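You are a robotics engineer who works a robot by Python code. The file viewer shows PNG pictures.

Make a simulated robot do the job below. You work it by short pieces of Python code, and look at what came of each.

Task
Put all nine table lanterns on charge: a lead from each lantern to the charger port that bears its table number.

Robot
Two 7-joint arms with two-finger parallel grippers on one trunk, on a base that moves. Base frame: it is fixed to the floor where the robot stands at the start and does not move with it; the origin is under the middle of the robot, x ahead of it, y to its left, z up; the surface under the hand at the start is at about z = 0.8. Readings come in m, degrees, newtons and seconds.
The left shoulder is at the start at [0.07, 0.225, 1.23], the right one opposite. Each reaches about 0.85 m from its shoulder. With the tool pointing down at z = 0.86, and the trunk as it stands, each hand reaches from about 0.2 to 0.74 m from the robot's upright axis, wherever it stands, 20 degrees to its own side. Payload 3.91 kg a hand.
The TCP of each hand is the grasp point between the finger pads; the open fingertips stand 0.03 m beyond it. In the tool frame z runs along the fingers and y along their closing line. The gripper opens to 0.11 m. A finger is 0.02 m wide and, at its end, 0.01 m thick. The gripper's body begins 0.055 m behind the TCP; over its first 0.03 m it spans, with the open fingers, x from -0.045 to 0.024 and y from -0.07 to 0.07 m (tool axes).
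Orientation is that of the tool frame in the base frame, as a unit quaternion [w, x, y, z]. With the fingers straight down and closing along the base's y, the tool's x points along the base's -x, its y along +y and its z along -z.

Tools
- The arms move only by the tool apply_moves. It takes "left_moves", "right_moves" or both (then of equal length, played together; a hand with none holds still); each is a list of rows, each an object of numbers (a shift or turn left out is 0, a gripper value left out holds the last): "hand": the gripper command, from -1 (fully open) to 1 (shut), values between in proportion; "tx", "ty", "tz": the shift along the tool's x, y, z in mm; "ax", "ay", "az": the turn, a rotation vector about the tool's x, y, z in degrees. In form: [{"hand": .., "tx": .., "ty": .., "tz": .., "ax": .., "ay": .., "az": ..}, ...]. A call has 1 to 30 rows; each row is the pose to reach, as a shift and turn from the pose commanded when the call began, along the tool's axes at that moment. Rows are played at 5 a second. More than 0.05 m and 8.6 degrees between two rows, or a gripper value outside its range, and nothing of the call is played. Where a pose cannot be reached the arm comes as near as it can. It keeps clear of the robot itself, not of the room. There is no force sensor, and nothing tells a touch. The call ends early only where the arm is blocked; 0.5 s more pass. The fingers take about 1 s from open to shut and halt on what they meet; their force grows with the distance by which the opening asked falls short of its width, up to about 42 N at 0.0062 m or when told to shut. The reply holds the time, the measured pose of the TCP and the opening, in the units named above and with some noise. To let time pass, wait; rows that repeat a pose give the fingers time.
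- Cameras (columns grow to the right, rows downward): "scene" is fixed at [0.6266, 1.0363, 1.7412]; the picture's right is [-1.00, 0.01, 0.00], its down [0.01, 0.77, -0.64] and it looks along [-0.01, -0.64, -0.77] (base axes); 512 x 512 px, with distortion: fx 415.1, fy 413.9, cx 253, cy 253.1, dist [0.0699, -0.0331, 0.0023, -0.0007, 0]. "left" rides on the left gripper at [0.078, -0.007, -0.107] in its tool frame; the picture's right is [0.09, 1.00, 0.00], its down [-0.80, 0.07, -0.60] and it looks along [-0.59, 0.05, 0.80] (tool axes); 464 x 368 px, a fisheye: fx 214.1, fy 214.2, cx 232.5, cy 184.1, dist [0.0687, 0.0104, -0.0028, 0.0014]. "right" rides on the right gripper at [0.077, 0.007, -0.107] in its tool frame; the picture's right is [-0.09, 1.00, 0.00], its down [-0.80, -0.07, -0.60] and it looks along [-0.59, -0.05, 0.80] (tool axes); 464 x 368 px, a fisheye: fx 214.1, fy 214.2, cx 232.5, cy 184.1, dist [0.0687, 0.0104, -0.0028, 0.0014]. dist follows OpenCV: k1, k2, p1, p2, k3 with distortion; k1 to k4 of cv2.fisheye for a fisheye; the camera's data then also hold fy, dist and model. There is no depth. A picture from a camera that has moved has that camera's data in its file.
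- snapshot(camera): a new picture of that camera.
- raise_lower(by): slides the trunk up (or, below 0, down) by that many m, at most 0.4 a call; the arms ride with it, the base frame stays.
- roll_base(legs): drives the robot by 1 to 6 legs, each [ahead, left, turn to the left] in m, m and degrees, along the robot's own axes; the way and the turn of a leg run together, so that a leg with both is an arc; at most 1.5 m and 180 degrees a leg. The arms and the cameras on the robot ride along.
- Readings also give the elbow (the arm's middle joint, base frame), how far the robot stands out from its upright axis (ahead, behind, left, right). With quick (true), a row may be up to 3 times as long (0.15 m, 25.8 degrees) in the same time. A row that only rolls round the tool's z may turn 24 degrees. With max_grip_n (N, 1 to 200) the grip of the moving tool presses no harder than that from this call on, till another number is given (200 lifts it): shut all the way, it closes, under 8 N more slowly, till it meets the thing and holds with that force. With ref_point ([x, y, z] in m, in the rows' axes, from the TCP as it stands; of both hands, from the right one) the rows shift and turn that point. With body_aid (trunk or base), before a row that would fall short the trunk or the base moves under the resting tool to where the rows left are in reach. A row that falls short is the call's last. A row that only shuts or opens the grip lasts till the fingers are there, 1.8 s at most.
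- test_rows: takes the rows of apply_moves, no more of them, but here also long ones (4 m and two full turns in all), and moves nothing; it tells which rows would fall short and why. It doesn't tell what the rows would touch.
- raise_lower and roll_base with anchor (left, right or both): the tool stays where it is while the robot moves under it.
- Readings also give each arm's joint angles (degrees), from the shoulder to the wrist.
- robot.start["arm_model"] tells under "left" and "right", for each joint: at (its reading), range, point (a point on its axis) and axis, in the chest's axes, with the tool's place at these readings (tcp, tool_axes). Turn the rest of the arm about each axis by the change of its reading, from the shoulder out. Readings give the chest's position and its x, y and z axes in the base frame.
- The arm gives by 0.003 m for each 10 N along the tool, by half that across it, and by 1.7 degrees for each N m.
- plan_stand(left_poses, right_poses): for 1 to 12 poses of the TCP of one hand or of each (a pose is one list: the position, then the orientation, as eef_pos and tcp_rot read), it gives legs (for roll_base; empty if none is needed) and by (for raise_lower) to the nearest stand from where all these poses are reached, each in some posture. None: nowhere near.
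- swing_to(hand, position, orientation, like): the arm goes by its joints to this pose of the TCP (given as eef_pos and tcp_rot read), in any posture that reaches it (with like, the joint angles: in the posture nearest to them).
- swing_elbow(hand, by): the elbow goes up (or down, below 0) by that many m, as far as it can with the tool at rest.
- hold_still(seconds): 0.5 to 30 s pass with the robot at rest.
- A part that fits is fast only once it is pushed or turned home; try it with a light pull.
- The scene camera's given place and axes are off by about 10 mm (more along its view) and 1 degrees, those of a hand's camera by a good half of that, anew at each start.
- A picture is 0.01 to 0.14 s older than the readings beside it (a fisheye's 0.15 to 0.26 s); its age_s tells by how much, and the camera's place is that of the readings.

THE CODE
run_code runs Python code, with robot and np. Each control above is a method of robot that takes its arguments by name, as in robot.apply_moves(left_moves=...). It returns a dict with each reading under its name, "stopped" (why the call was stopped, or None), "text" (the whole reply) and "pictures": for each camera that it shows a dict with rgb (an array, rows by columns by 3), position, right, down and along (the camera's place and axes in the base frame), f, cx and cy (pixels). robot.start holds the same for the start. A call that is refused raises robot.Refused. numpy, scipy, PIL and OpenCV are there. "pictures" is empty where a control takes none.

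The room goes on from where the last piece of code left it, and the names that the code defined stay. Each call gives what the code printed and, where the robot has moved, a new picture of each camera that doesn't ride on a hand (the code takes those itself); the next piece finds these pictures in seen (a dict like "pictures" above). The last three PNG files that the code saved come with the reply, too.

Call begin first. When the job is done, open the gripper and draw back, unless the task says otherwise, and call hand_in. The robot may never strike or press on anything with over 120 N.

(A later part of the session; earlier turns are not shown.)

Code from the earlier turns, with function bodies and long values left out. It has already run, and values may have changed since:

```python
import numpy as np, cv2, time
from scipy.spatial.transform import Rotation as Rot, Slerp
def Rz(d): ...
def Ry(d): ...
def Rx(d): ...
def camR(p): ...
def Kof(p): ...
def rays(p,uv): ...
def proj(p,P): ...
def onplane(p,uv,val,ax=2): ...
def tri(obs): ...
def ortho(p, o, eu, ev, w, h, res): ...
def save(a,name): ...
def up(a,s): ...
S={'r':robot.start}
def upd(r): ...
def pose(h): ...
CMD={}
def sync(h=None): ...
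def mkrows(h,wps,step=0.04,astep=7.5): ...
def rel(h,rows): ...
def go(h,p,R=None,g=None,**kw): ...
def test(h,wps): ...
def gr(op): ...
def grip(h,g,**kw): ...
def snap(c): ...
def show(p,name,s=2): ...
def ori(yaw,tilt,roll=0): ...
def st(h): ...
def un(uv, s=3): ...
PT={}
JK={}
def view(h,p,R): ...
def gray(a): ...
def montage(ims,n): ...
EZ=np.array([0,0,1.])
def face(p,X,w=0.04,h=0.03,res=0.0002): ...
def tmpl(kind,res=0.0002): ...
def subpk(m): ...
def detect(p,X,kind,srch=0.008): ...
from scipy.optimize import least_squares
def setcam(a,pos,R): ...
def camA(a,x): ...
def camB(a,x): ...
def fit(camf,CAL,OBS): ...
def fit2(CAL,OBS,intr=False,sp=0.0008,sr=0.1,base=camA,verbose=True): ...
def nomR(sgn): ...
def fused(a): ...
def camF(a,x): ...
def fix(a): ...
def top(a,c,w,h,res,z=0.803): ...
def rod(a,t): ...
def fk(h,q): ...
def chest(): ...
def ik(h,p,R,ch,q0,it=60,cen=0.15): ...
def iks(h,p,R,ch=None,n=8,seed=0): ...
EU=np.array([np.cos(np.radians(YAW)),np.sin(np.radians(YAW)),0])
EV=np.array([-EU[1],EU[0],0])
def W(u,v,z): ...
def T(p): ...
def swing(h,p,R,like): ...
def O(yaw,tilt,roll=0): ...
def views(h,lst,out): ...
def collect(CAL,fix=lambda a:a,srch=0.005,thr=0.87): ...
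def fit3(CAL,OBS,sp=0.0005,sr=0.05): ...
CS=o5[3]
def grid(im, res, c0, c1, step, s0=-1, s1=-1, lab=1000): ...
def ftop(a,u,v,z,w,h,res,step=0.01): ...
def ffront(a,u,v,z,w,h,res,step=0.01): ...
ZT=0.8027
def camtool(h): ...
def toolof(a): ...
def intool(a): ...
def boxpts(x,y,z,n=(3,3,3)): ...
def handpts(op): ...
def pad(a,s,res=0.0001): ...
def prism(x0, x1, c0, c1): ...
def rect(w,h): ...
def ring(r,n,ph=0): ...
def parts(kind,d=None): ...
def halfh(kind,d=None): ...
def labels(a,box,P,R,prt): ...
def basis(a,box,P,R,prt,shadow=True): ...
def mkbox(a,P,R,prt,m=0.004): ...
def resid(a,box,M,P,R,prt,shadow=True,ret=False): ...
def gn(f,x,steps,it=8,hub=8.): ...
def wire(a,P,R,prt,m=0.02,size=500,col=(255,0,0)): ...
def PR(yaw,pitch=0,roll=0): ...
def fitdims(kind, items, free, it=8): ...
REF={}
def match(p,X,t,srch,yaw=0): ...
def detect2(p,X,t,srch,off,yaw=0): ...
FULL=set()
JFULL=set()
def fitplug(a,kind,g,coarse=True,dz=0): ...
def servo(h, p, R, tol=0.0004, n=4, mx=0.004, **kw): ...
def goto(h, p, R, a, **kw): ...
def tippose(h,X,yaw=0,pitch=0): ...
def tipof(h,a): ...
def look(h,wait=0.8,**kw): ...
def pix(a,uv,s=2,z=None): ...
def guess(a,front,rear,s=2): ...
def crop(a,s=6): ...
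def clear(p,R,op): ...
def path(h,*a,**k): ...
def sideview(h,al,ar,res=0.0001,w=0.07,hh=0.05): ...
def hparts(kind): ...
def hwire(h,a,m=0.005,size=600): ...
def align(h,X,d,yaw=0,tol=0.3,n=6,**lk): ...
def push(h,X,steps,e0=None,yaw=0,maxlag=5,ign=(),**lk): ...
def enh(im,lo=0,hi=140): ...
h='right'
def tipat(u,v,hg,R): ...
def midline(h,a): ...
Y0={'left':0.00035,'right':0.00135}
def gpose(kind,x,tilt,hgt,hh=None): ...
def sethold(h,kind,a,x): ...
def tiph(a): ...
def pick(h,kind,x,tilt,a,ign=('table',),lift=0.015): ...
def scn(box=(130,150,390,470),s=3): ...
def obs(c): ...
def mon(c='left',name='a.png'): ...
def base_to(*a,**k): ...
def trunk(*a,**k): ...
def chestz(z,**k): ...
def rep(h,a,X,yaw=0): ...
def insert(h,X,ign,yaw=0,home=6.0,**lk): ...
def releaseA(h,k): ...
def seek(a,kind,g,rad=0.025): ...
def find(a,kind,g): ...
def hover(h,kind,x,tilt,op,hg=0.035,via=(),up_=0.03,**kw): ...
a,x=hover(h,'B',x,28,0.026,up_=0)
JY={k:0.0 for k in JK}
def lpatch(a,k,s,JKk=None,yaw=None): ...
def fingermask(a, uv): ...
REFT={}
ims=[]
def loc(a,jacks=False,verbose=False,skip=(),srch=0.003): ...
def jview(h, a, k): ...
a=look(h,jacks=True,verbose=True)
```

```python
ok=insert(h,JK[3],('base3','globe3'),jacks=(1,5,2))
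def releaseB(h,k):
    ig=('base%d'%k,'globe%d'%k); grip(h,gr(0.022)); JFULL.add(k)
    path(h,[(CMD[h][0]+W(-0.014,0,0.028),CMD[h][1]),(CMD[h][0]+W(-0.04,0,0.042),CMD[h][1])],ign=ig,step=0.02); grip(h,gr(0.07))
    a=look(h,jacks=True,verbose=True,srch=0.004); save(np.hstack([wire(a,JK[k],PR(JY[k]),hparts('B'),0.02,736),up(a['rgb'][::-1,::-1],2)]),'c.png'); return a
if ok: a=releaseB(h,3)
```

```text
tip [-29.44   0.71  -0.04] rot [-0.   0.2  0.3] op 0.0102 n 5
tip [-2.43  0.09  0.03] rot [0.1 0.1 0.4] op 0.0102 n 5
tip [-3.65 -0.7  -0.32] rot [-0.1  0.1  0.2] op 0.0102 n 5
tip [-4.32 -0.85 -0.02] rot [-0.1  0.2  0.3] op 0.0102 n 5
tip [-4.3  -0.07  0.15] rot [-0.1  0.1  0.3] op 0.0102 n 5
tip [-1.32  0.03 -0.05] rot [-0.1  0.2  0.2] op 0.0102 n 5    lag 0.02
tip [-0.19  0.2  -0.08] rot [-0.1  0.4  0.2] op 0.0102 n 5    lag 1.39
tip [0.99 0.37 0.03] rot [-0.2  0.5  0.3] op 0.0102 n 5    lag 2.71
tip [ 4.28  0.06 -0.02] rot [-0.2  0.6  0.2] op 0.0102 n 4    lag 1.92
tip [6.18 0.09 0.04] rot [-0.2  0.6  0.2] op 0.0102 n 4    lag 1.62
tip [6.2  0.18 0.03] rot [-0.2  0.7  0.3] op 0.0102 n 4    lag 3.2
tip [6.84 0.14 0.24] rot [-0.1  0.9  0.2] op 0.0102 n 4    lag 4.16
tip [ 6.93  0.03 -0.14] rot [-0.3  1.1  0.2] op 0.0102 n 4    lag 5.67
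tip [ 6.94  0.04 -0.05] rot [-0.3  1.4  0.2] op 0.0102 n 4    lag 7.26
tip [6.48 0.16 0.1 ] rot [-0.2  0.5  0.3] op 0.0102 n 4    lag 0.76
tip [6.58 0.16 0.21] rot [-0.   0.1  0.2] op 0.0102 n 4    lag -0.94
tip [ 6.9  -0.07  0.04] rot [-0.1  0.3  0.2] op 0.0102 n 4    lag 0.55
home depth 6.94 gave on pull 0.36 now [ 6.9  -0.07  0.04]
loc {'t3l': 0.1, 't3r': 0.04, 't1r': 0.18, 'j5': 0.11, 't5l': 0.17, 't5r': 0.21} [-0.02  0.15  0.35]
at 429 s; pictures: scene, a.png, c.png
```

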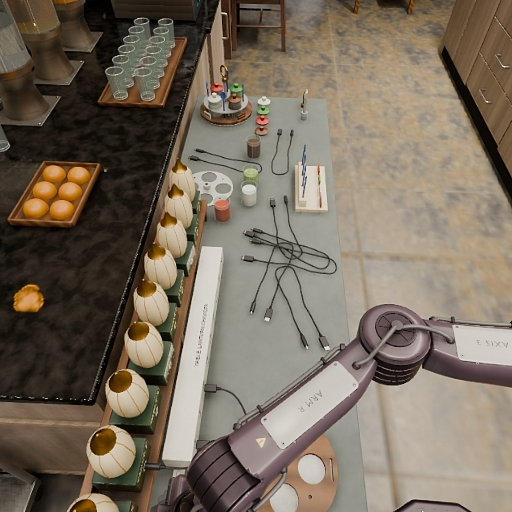

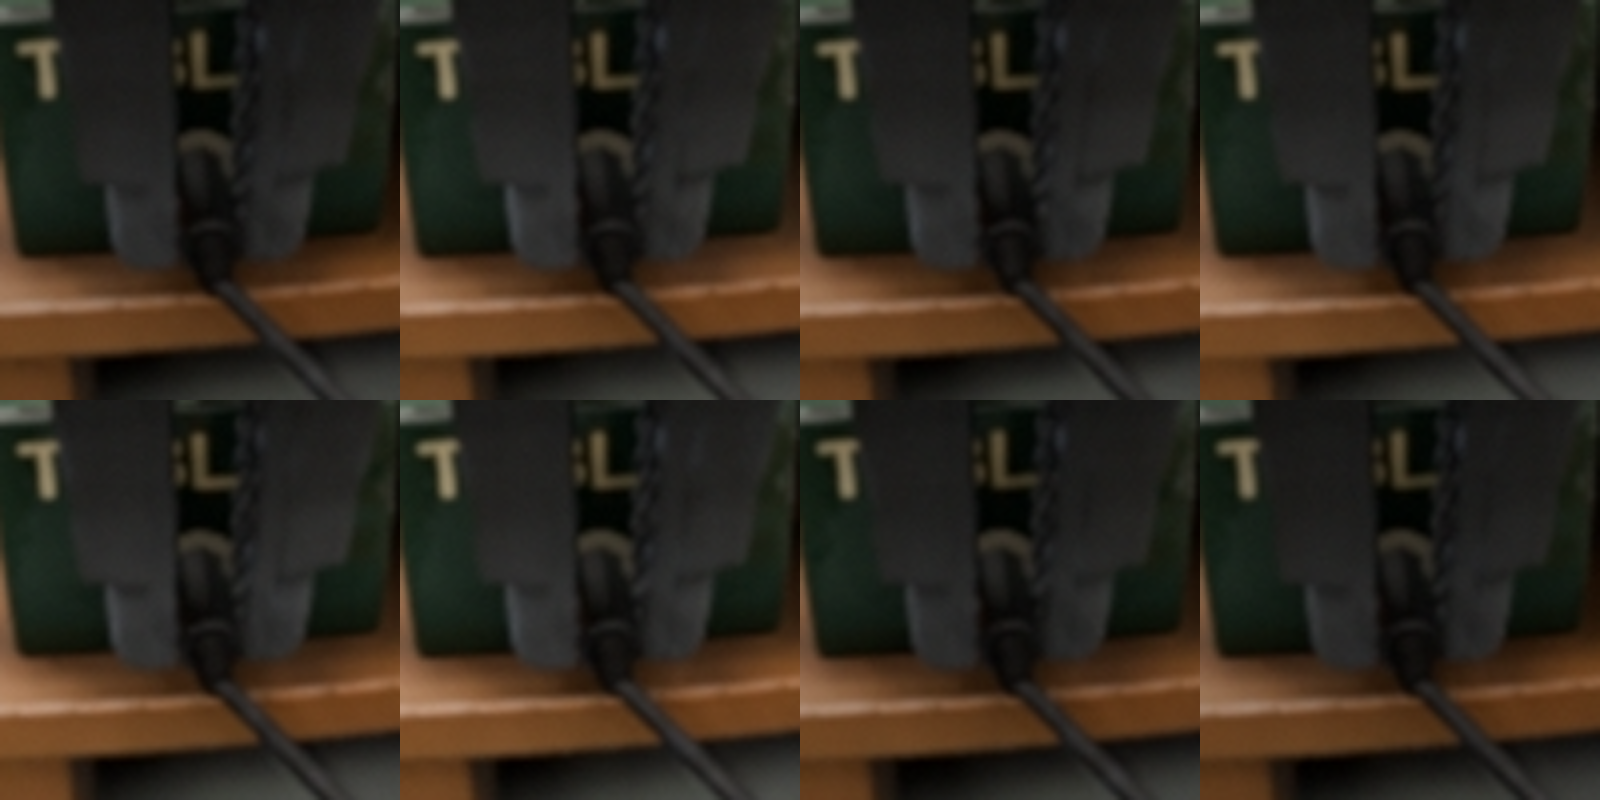

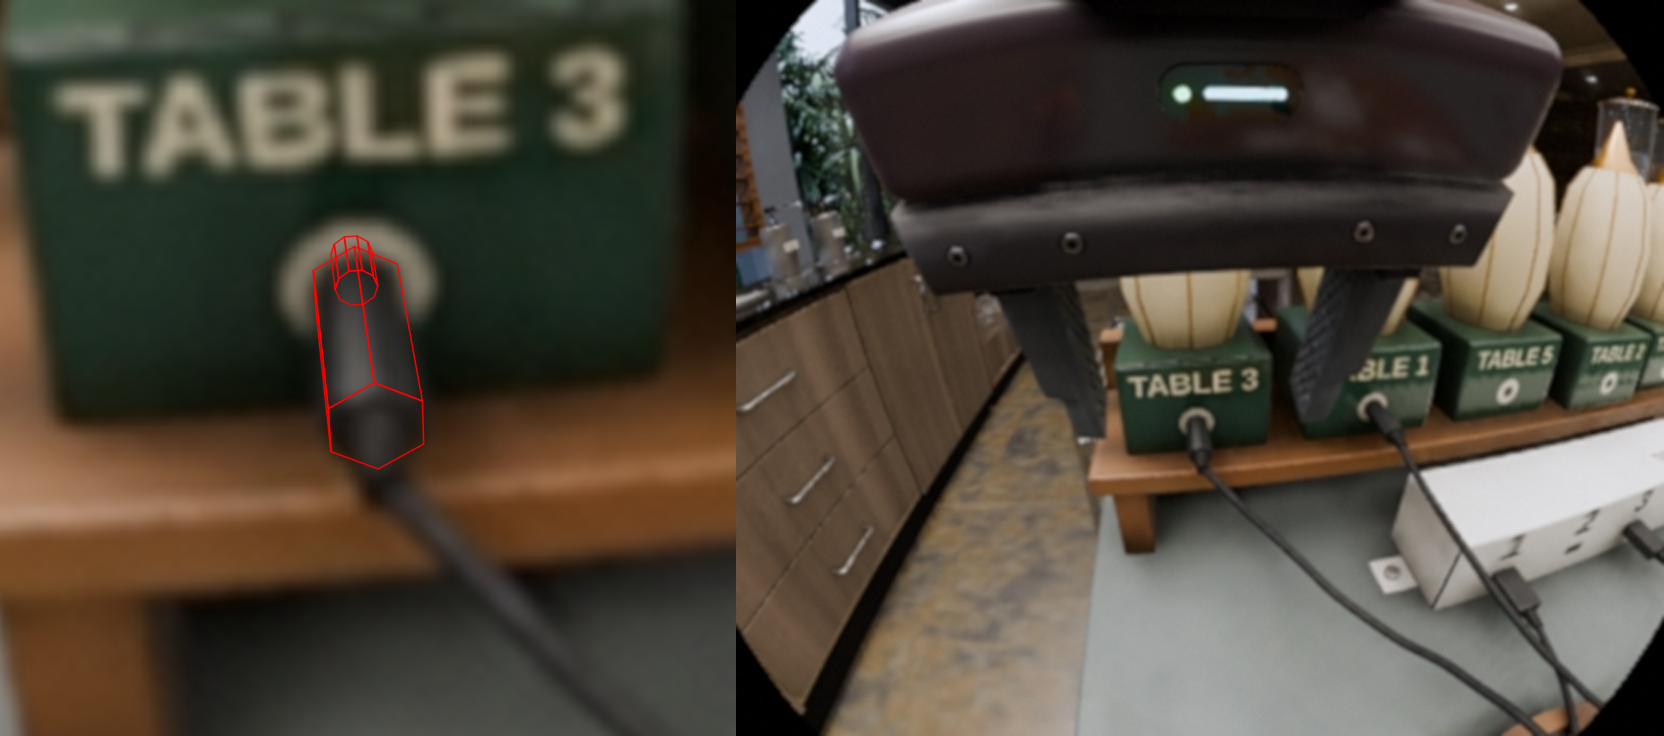

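```python
def bv(): x_,y_,_=S['r']['robot x, y, heading']; return T(np.array([x_,y_,0]))[1]
def park(h,z=1.03,via=()):
    s=1 if h=='left' else -1; path(h,list(via)+[(W(0.55,bv()+s*0.30,z),O(0,50))])
park(h,via=[(W(0.63,1.0,1.0),O(0,35))])
base_to(0,0.55)
a,x=hover(h,'A',np.array([0.635,0.312,-4.]),22,0.032)
```

```text
base [0.0024 0.5459] 0.15
right [0.6317 0.268  0.8667] err mm [ 1.2 -0.8 -0.2] deg [-0.23 -0.06  0.18] op 0.0319 q [77.5, 43.3, -93.0, 82.3, -59.7, -22.0, 127.7] t 438.5
seek [  0.6278   0.3245 -10.    ] 0.69 fit [ 0.6242  0.3242 -9.7475] 6.8
seek [ 0.6282  0.3232 -9.7475] 0.73 fit [  0.6243   0.3243 -10.356 ] 4.5
at 441 s; pictures: scene, b.png
```

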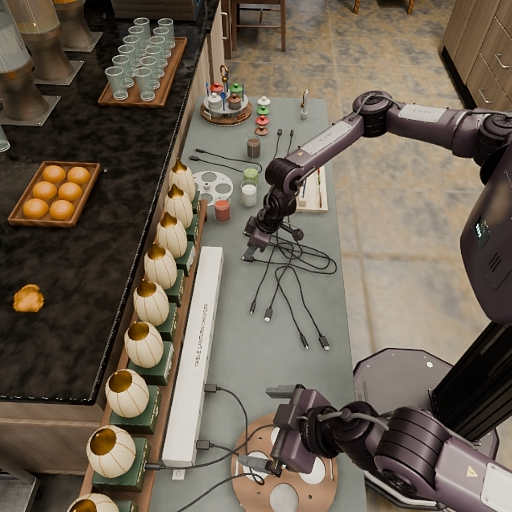

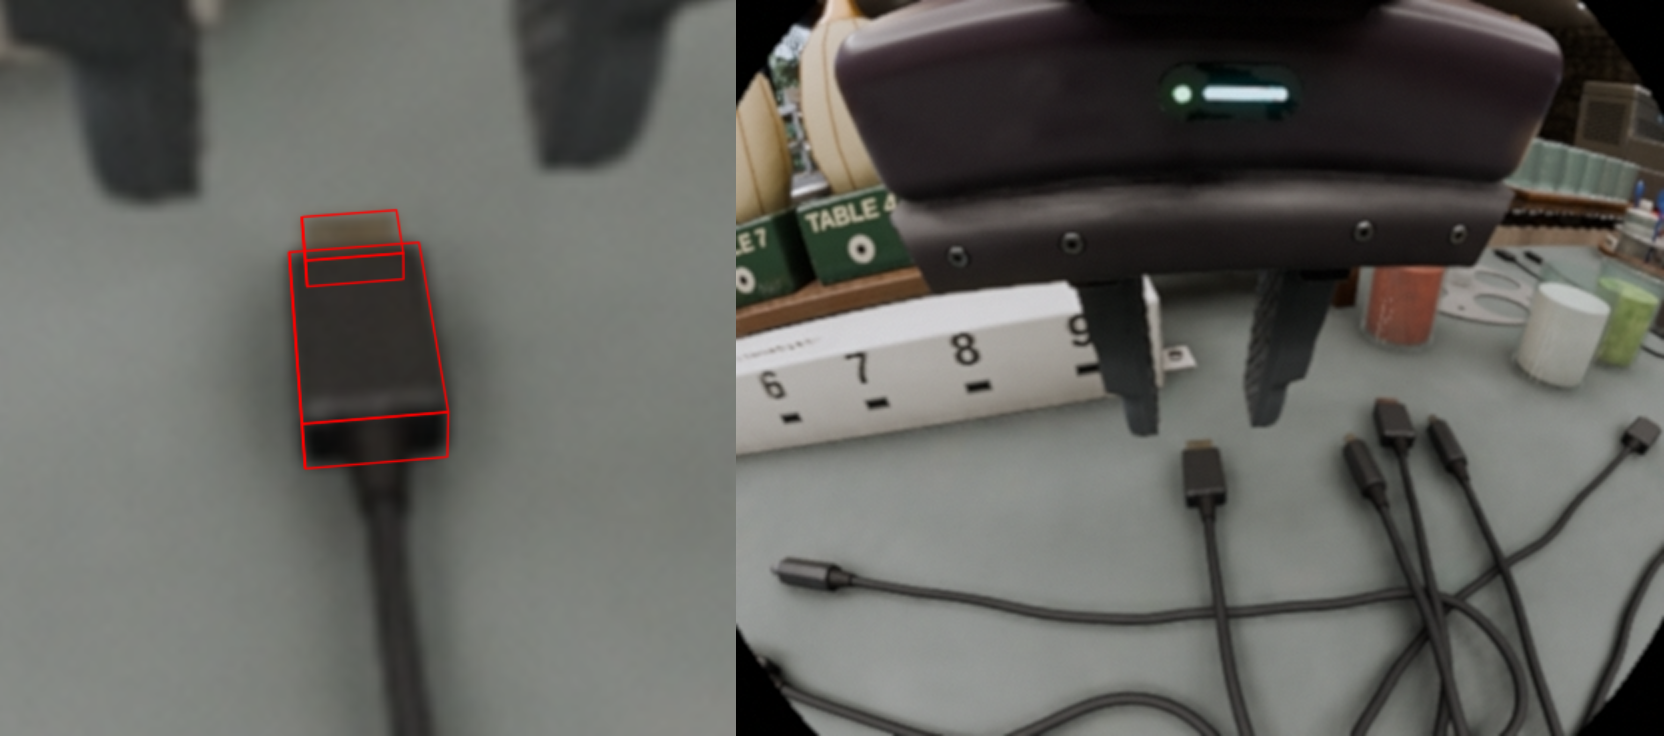

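```python
pick(h,'A',x,22,a)
path('left',[(W(0.50,0.68,0.93),O(-85,30))])
path(h,[tippose(h,W(0.58,0.33,0.90),-5,10),tippose(h,W(0.52,0.33,0.95),0,20)],step=0.015)
trunk(0.2); path('left',[(W(0.48,0.62,1.0),O(-85,25))]); mon(name='b.png')
path(h,[tippose(h,W(0.53,0.31,1.24),10,42)],step=0.012); mon(name='c.png')
```

```text
x [  0.6243   0.3243 -10.356 ] x1 [  0.6239   0.3244 -10.2842] 6.311137574842113
tip height -0.43 n 3
x0 [  0.6234   0.3243 -10.7046] 9.075481577663645
op 0.0159
held [-13.4907   1.1     33.0145] tilt 21.8942804635183
op 0.0159
chest z 1.4312 [-0.929, 0.011]
at 465 s; pictures: scene, a.png, b.png, c.png
```

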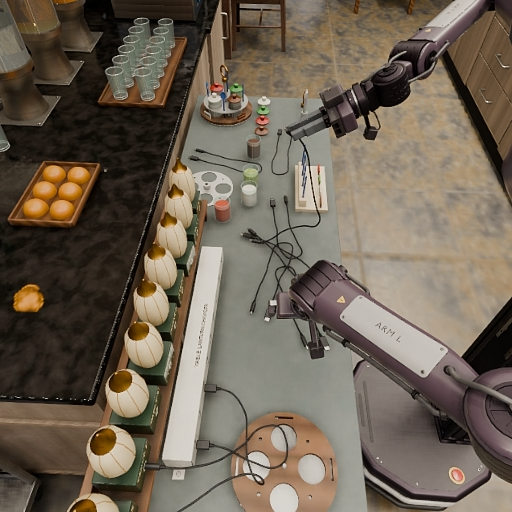

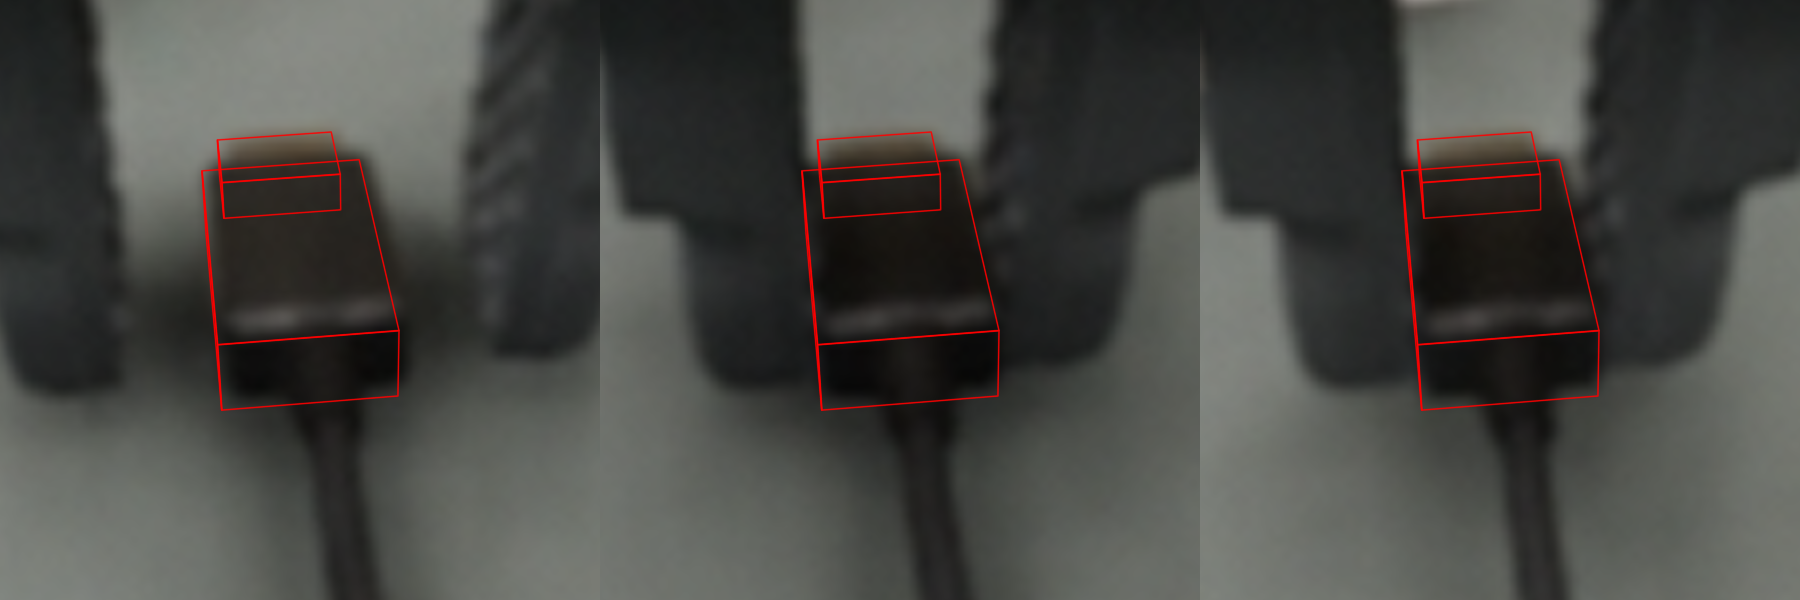

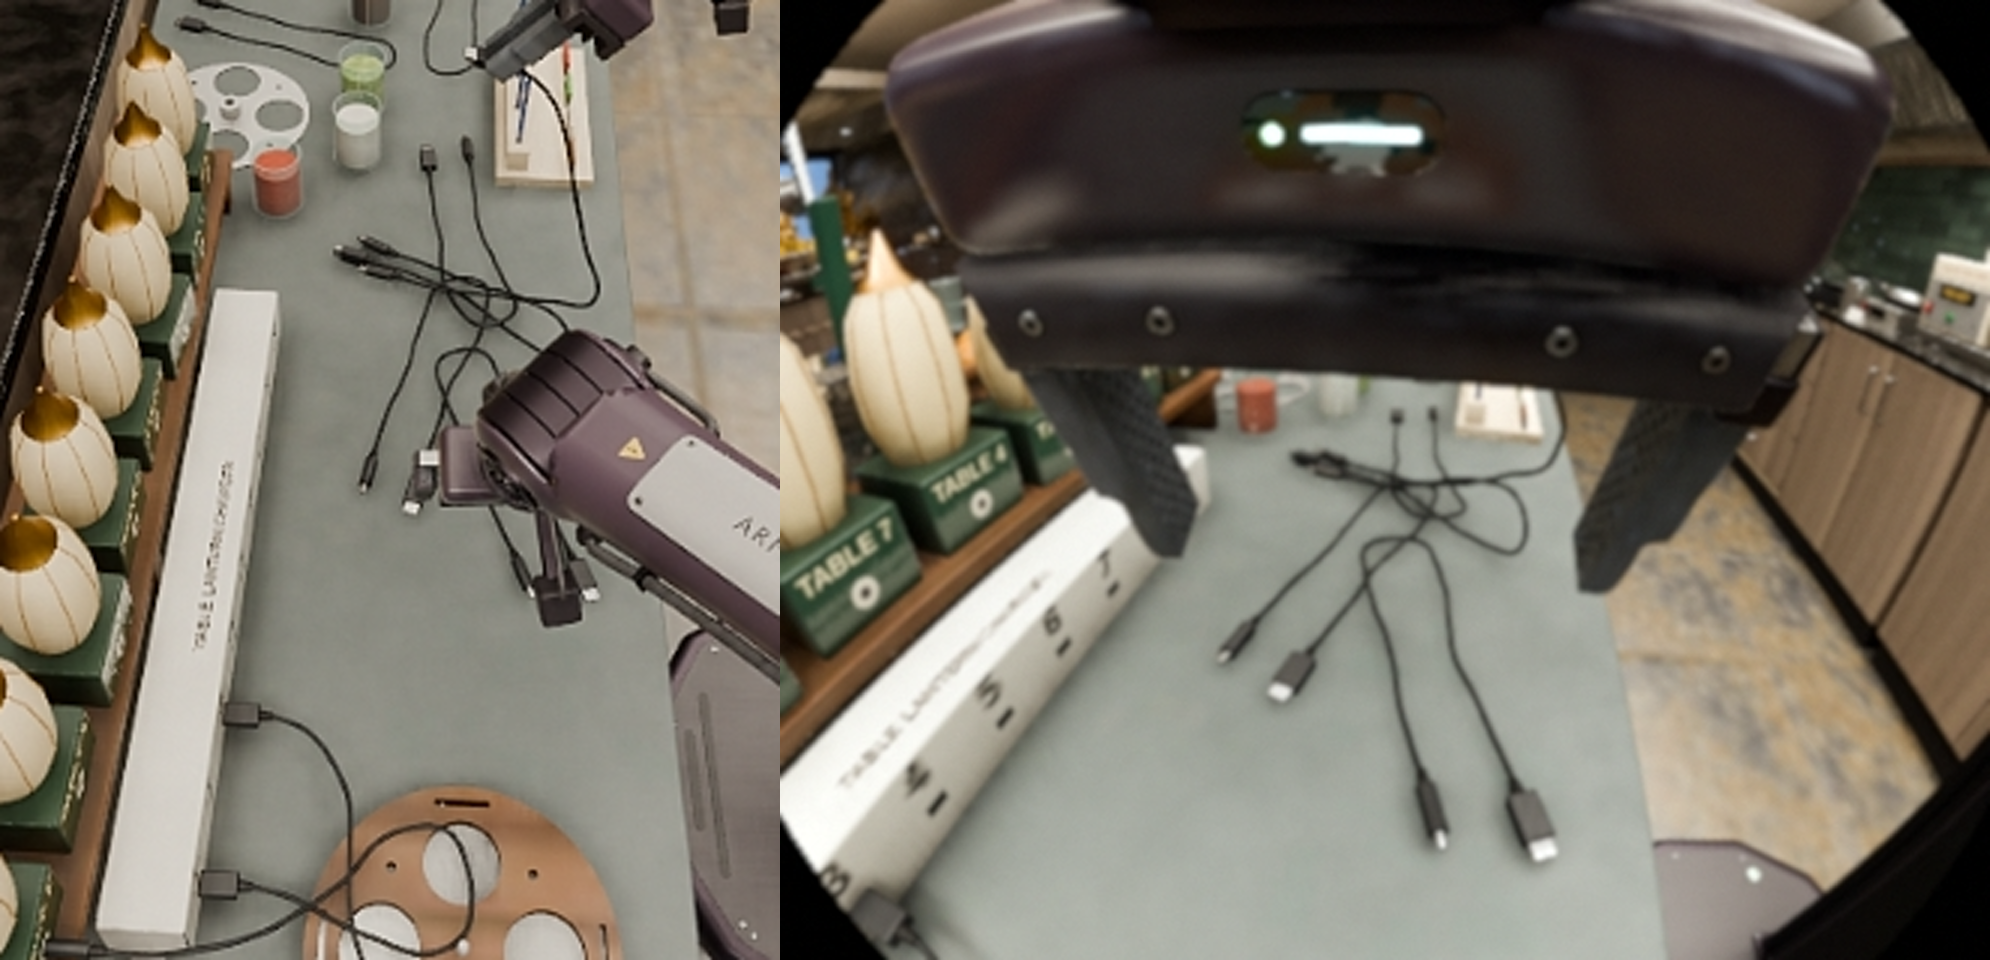

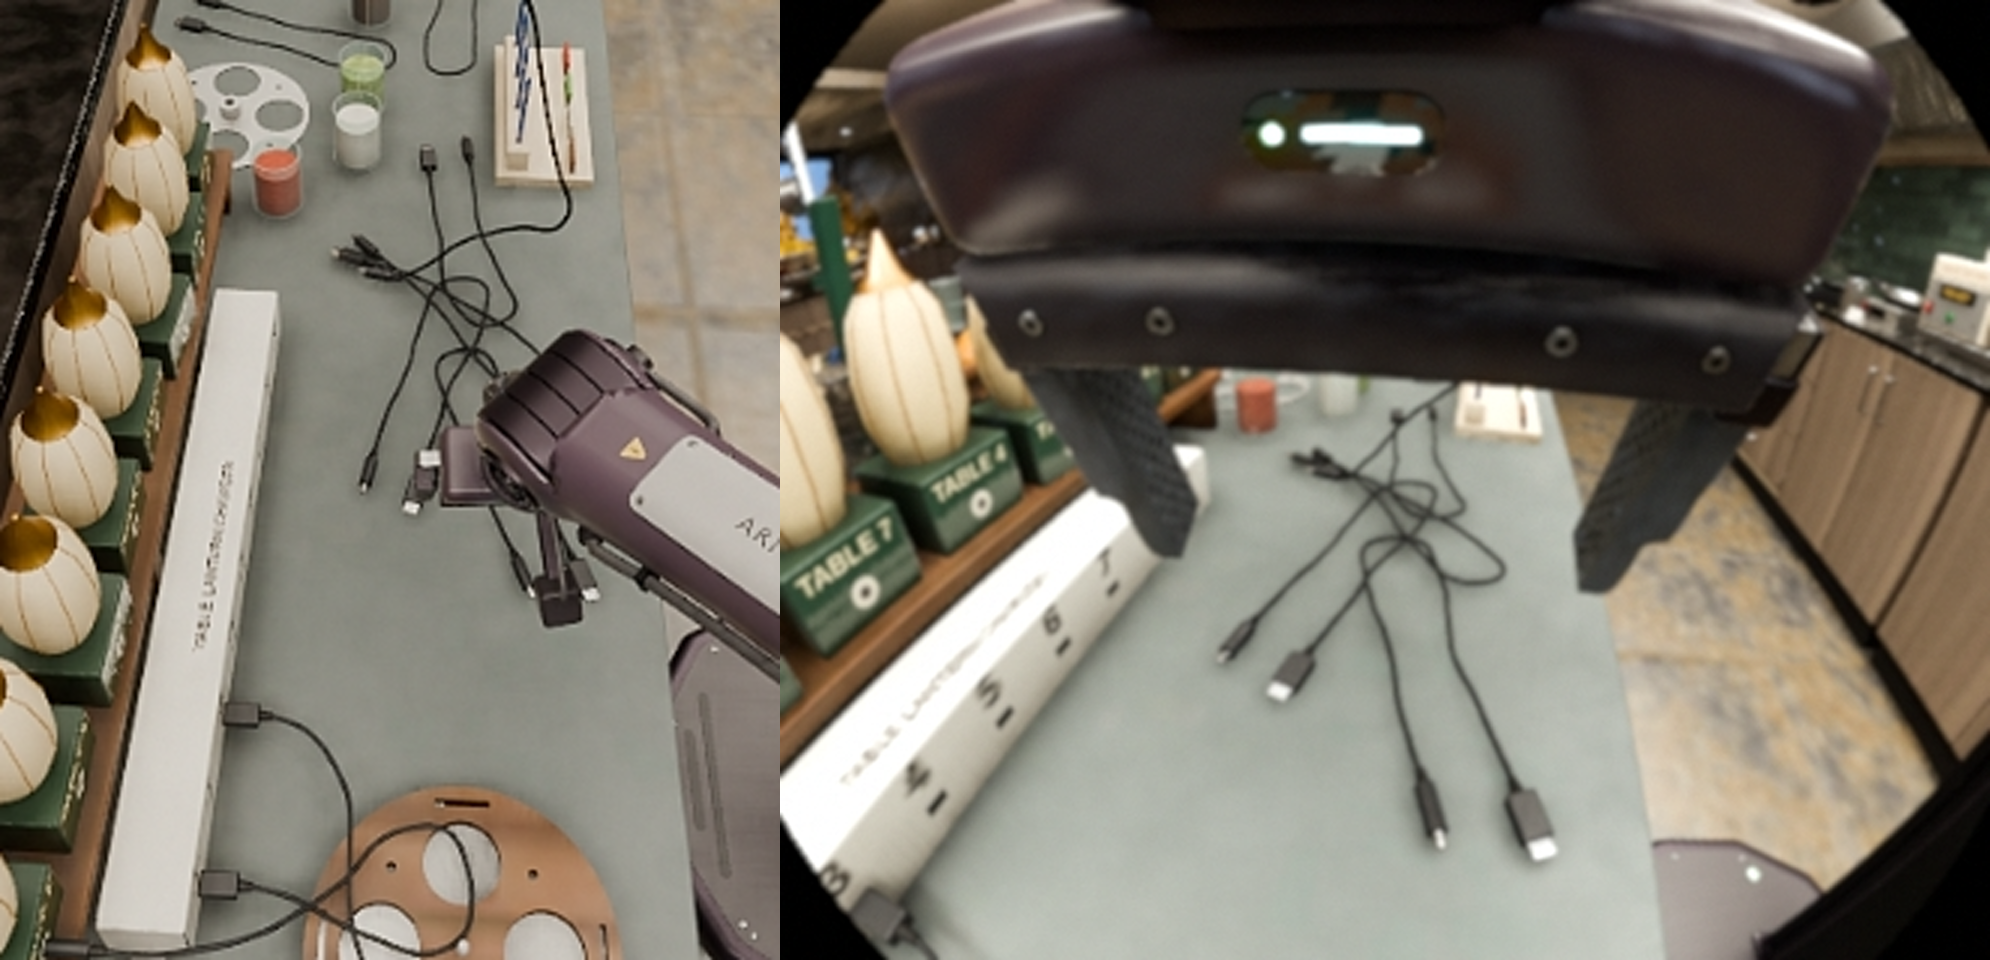

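```python
path(h,[tippose(h,W(0.57,0.28,1.34),10,50)],step=0.008); mon(name='b.png')
path(h,[tippose(h,W(0.59,0.27,1.43),10,52)],step=0.008); mon(name='c.png'); st(h)
```

```text
right [0.5661 0.2219 1.4186] err mm [-1.4 -0.5 -1.3] deg [ 0.01  0.18 -0.06] op 0.0159 q [90.6, 90.7, -73.7, 131.1, -36.2, -24.3, 110.3] t 472.7
at 473 s; pictures: scene, b.png, c.png
```

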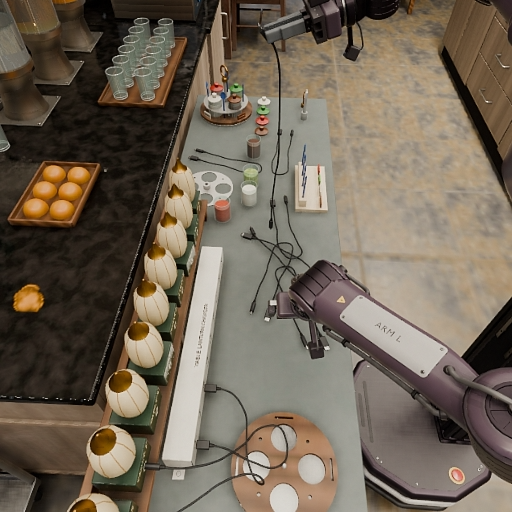

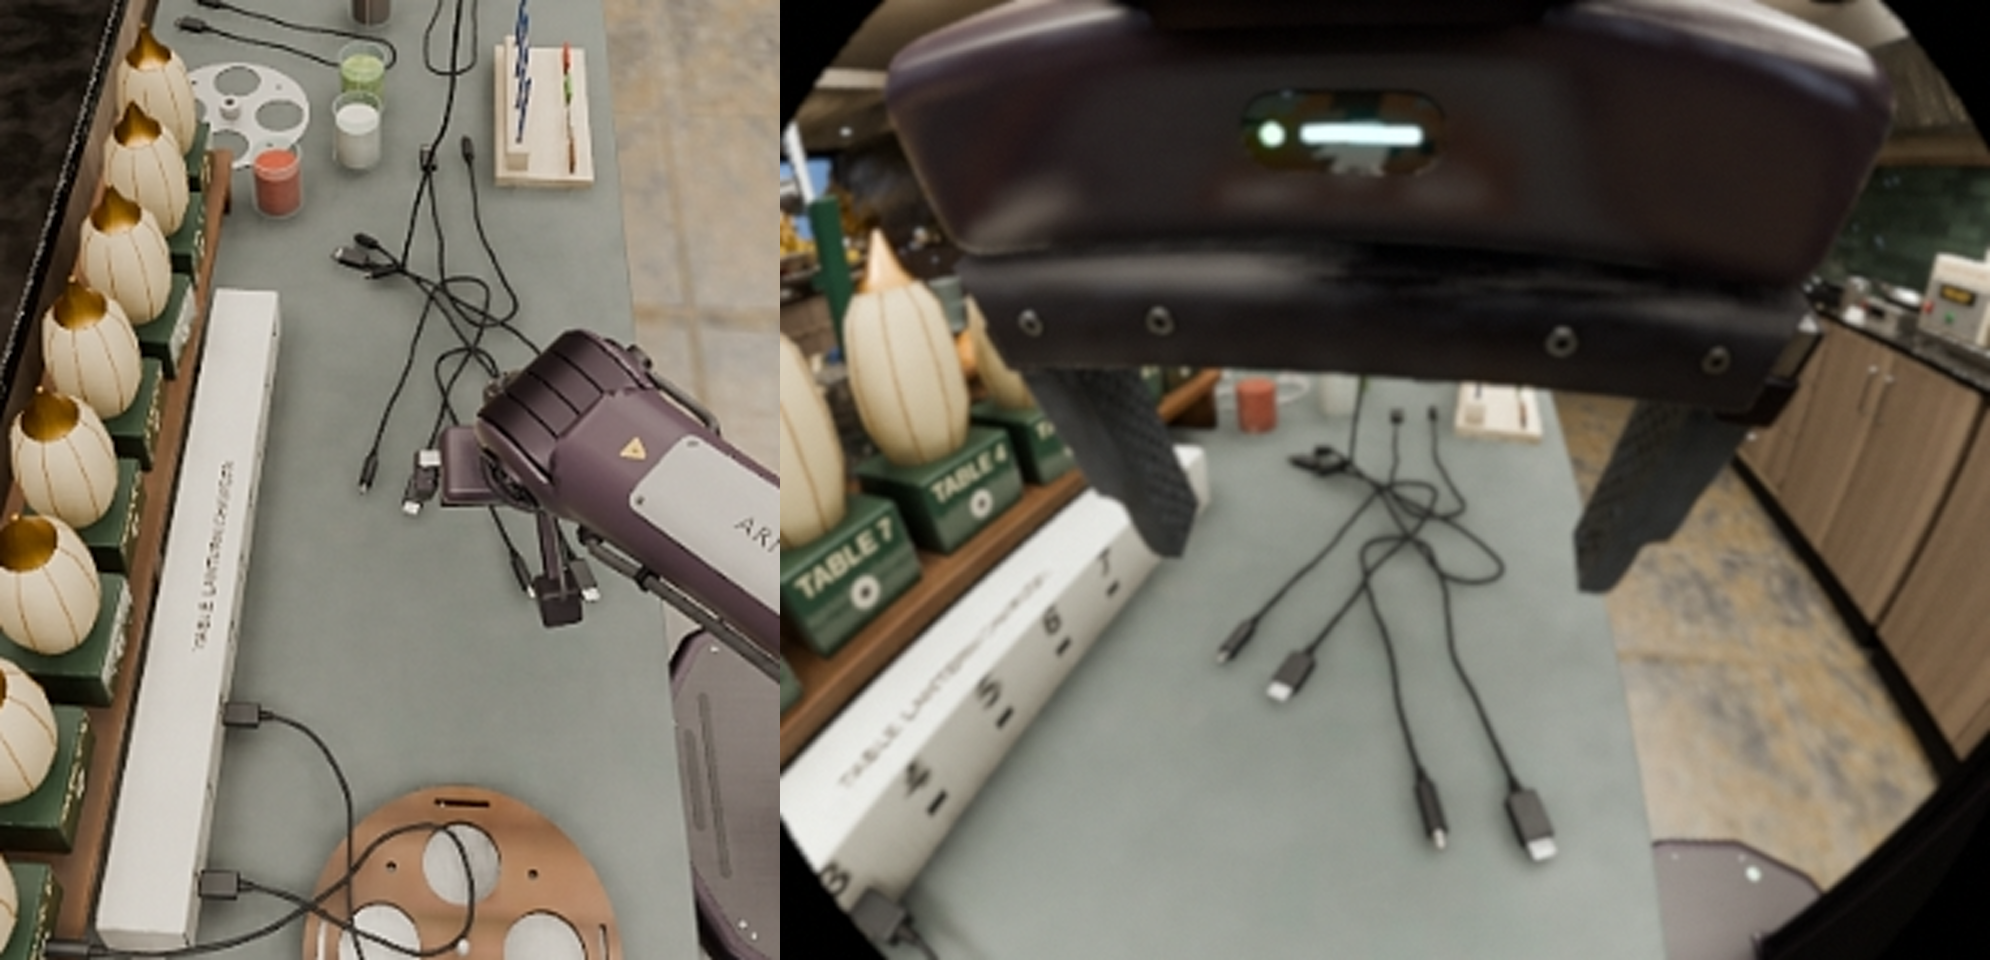

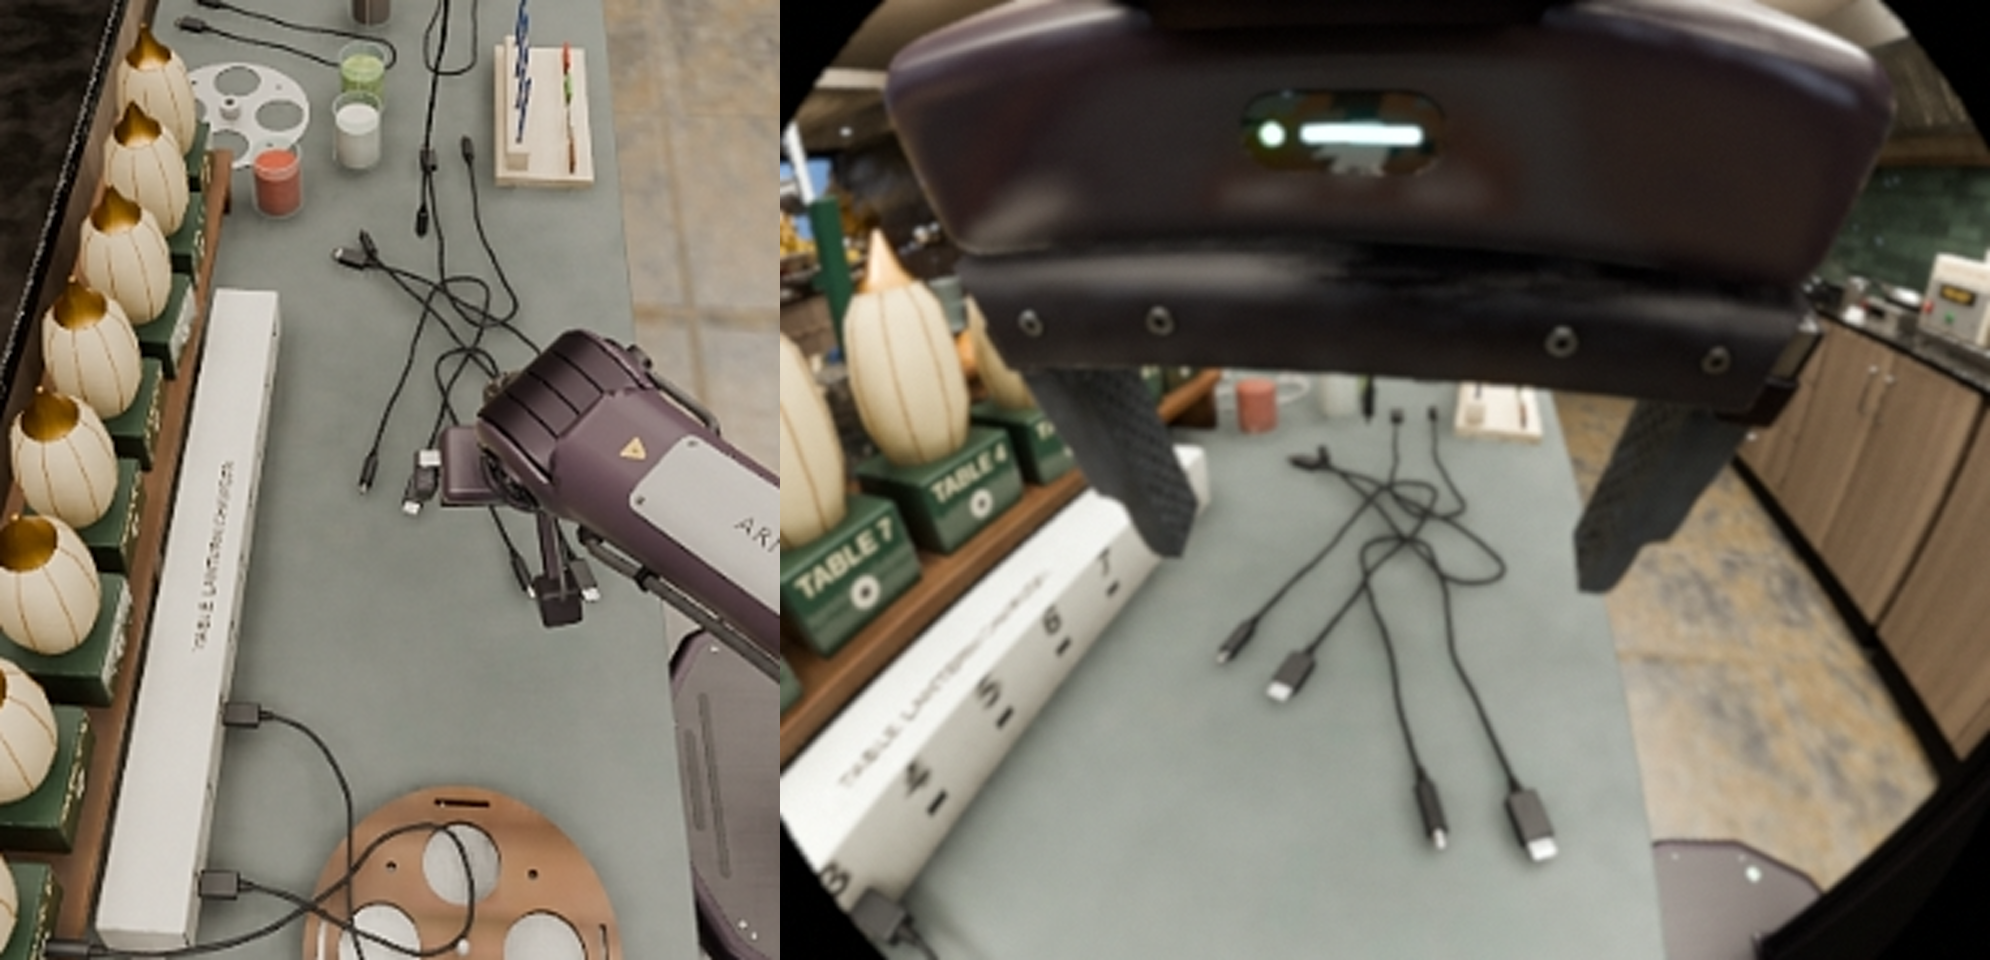

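```python
park('left',1.22,via=[(W(0.50,0.75,1.15),O(-50,35))])
path(h,[tippose(h,W(0.62,0.39,1.43),12,50)],step=0.012)
base_to(0,0.82)
def lay(h,u,v,k,dv=0.0):
    path(h,[tippose(h,W(u,v,1.40),10,50)],step=0.01); upd(robot.hold_still(seconds=2))
    path(h,[tippose(h,W(u,v,1.362),10,50),tippose(h,W(u-0.06,v,1.33),10,48),tippose(h,W(u-0.09,v+dv*0.2,1.26),10,40),tippose(h,W(u-0.10,v+dv*0.5,1.17),8,30)],step=0.012)
    chestz(1.33); vk=T(PT[k])[1]
    path(h,[tippose(h,W(u-0.08,(v+dv*0.5+vk)/2,1.06),5,15)],step=0.012)
    chestz(1.23)
    path(h,[tippose(h,W(0.62,vk,0.90),0,5)],step=0.015); st(h)
lay(h,0.63,0.66,2,0.08)
a=look(h); save(np.hstack([scn(),cv2.resize(up(a['rgb'][::-1,::-1],2),(1210,960))]),'b.png')
```

```text
base [0.002  0.8194] -0.05
chest z 1.3277 [-0.823, 0.117]
chest z 1.2298 [-0.724, 0.216]
right [0.6406 0.7427 0.9214] err mm [ 1.4 -0.5 -1.2] deg [-0.06 -0.54 -0.2 ] op 0.0159 q [80.0, 19.1, -88.2, 83.1, -73.1, -33.4, 148.5] t 503.5
at 504 s; pictures: scene, b.png
```

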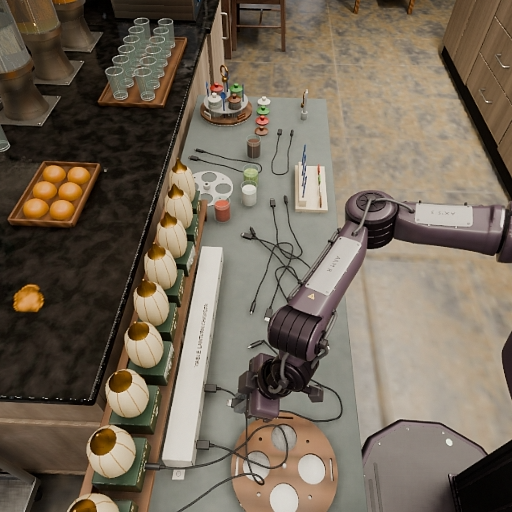

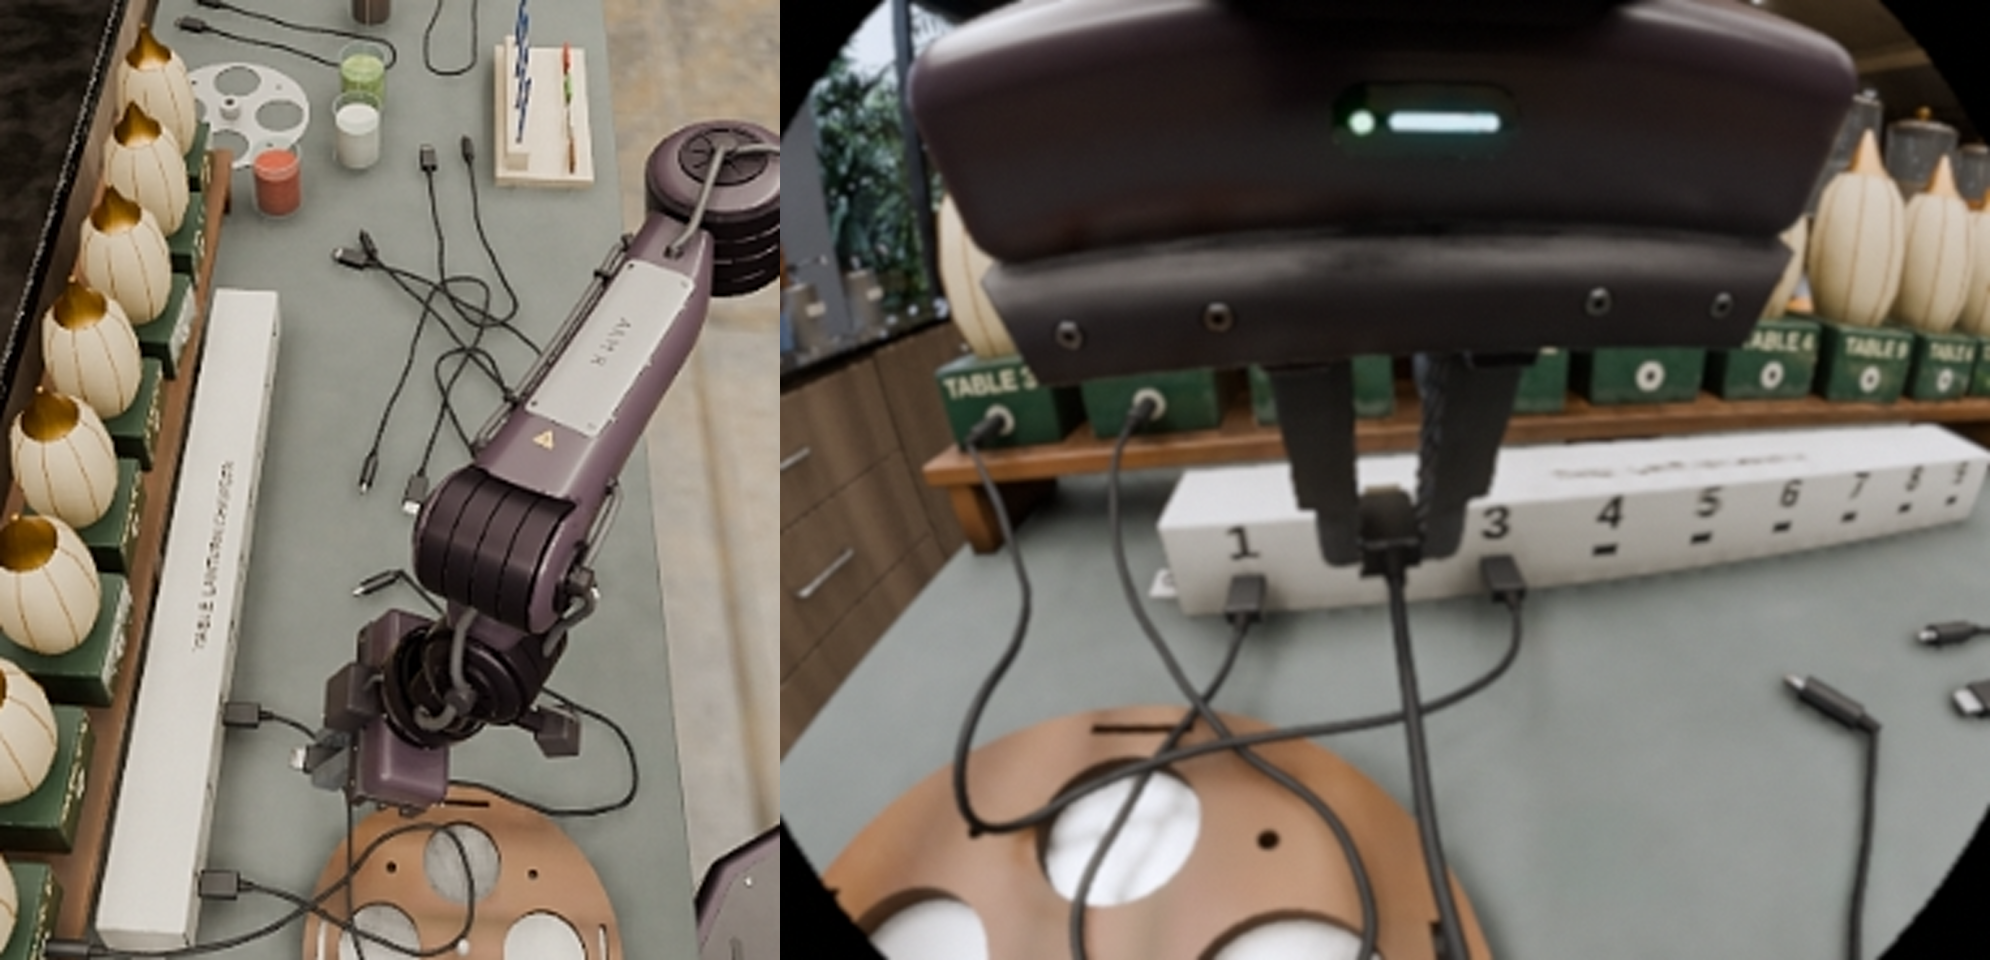

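```python
xb=guess(a,((1805-780)/1.304,688/1.304),((1862-780)/1.304,715/1.304)); print(xb)
path(h,[tippose(h,W(0.668,0.7876,0.87)),tippose(h,PT[2]-EU*0.014)],step=0.02)
ok=insert(h,PT[2],('charger',))
if ok:
    a=releaseA(h,2)
    a,x=hover(h,'B',xb,28,0.026,via=[(CMD[h][0]+W(-0.02,0,0.02),CMD[h][1])])
```

```text
[ 0.5847  0.6097 36.3385]
tip [-12.72  -1.62   1.27] rot [-0.1 -0.5 -0.3] op 0.0159 n 6
tip [-3.57  1.16 -0.42] rot [-0.1 -0.4 -0.2] op 0.0159 n 6
tip [-3.9  -0.09 -0.3 ] rot [-0.1 -0.4 -0.2] op 0.0159 n 6
tip [-1.06 -0.01  0.6 ] rot [-0.1 -0.5 -0.2] op 0.0159 n 6    lag 0.16
tip [-0.18  0.15  0.62] rot [-0.1 -0.3 -0.2] op 0.0159 n 6    lag 1.78
tip [1.23 0.29 0.7 ] rot [ 0.  -0.1 -0. ] op 0.0159 n 6    lag 2.87
tip [2.06 0.38 0.68] rot [-0.1  0.1 -0.1] op 0.0159 n 6    lag 4.53
tip [4.64 0.32 0.61] rot [-0.1 -0.  -0. ] op 0.0159 n 6    lag 3.55
tip [5.79 0.31 0.56] rot [-0.1  0.1 -0. ] op 0.0159 n 6    lag 4.01
tip [6.56 0.31 0.57] rot [-0.   0.2 -0. ] op 0.0159 n 6    lag 4.84
tip [6.76 0.35 0.51] rot [-0.2  0.4 -0.2] op 0.0159 n 5    lag 6.23
tip [6.53 0.32 0.62] rot [-0.2  0.6 -0. ] op 0.0159 n 5    lag 8.07
tip [6.6  0.31 0.67] rot [ 0.1 -0.3 -0. ] op 0.0159 n 6    lag 0.23
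tip [6.59 0.3  0.69] rot [ 0.3 -0.4  0.1] op 0.0159 n 6    lag -1.36
tip [6.6  0.3  0.63] rot [ 0.2 -0.4  0.1] op 0.0159 n 6    lag 0.43
home depth 6.53 gave on pull -0.06 now [6.6  0.3  0.63]
right [0.6069 0.5493 0.8677] err mm [ 3.7 -1.7  1.1] deg [-0.05  0.03  0.02] op 0.0264 q [74.8, 57.6, -93.0, 94.6, -46.3, -8.2, 85.2] t 531.4
seek [ 0.5895  0.609  30.3385] 0.74 fit [ 0.5863  0.6071 29.7357] 7.6
seek [ 0.5898  0.6091 29.7357] 0.84 fit [ 0.5861  0.6069 29.1546] 7.2
at 534 s; pictures: scene, a.png, c.png, b.png
```

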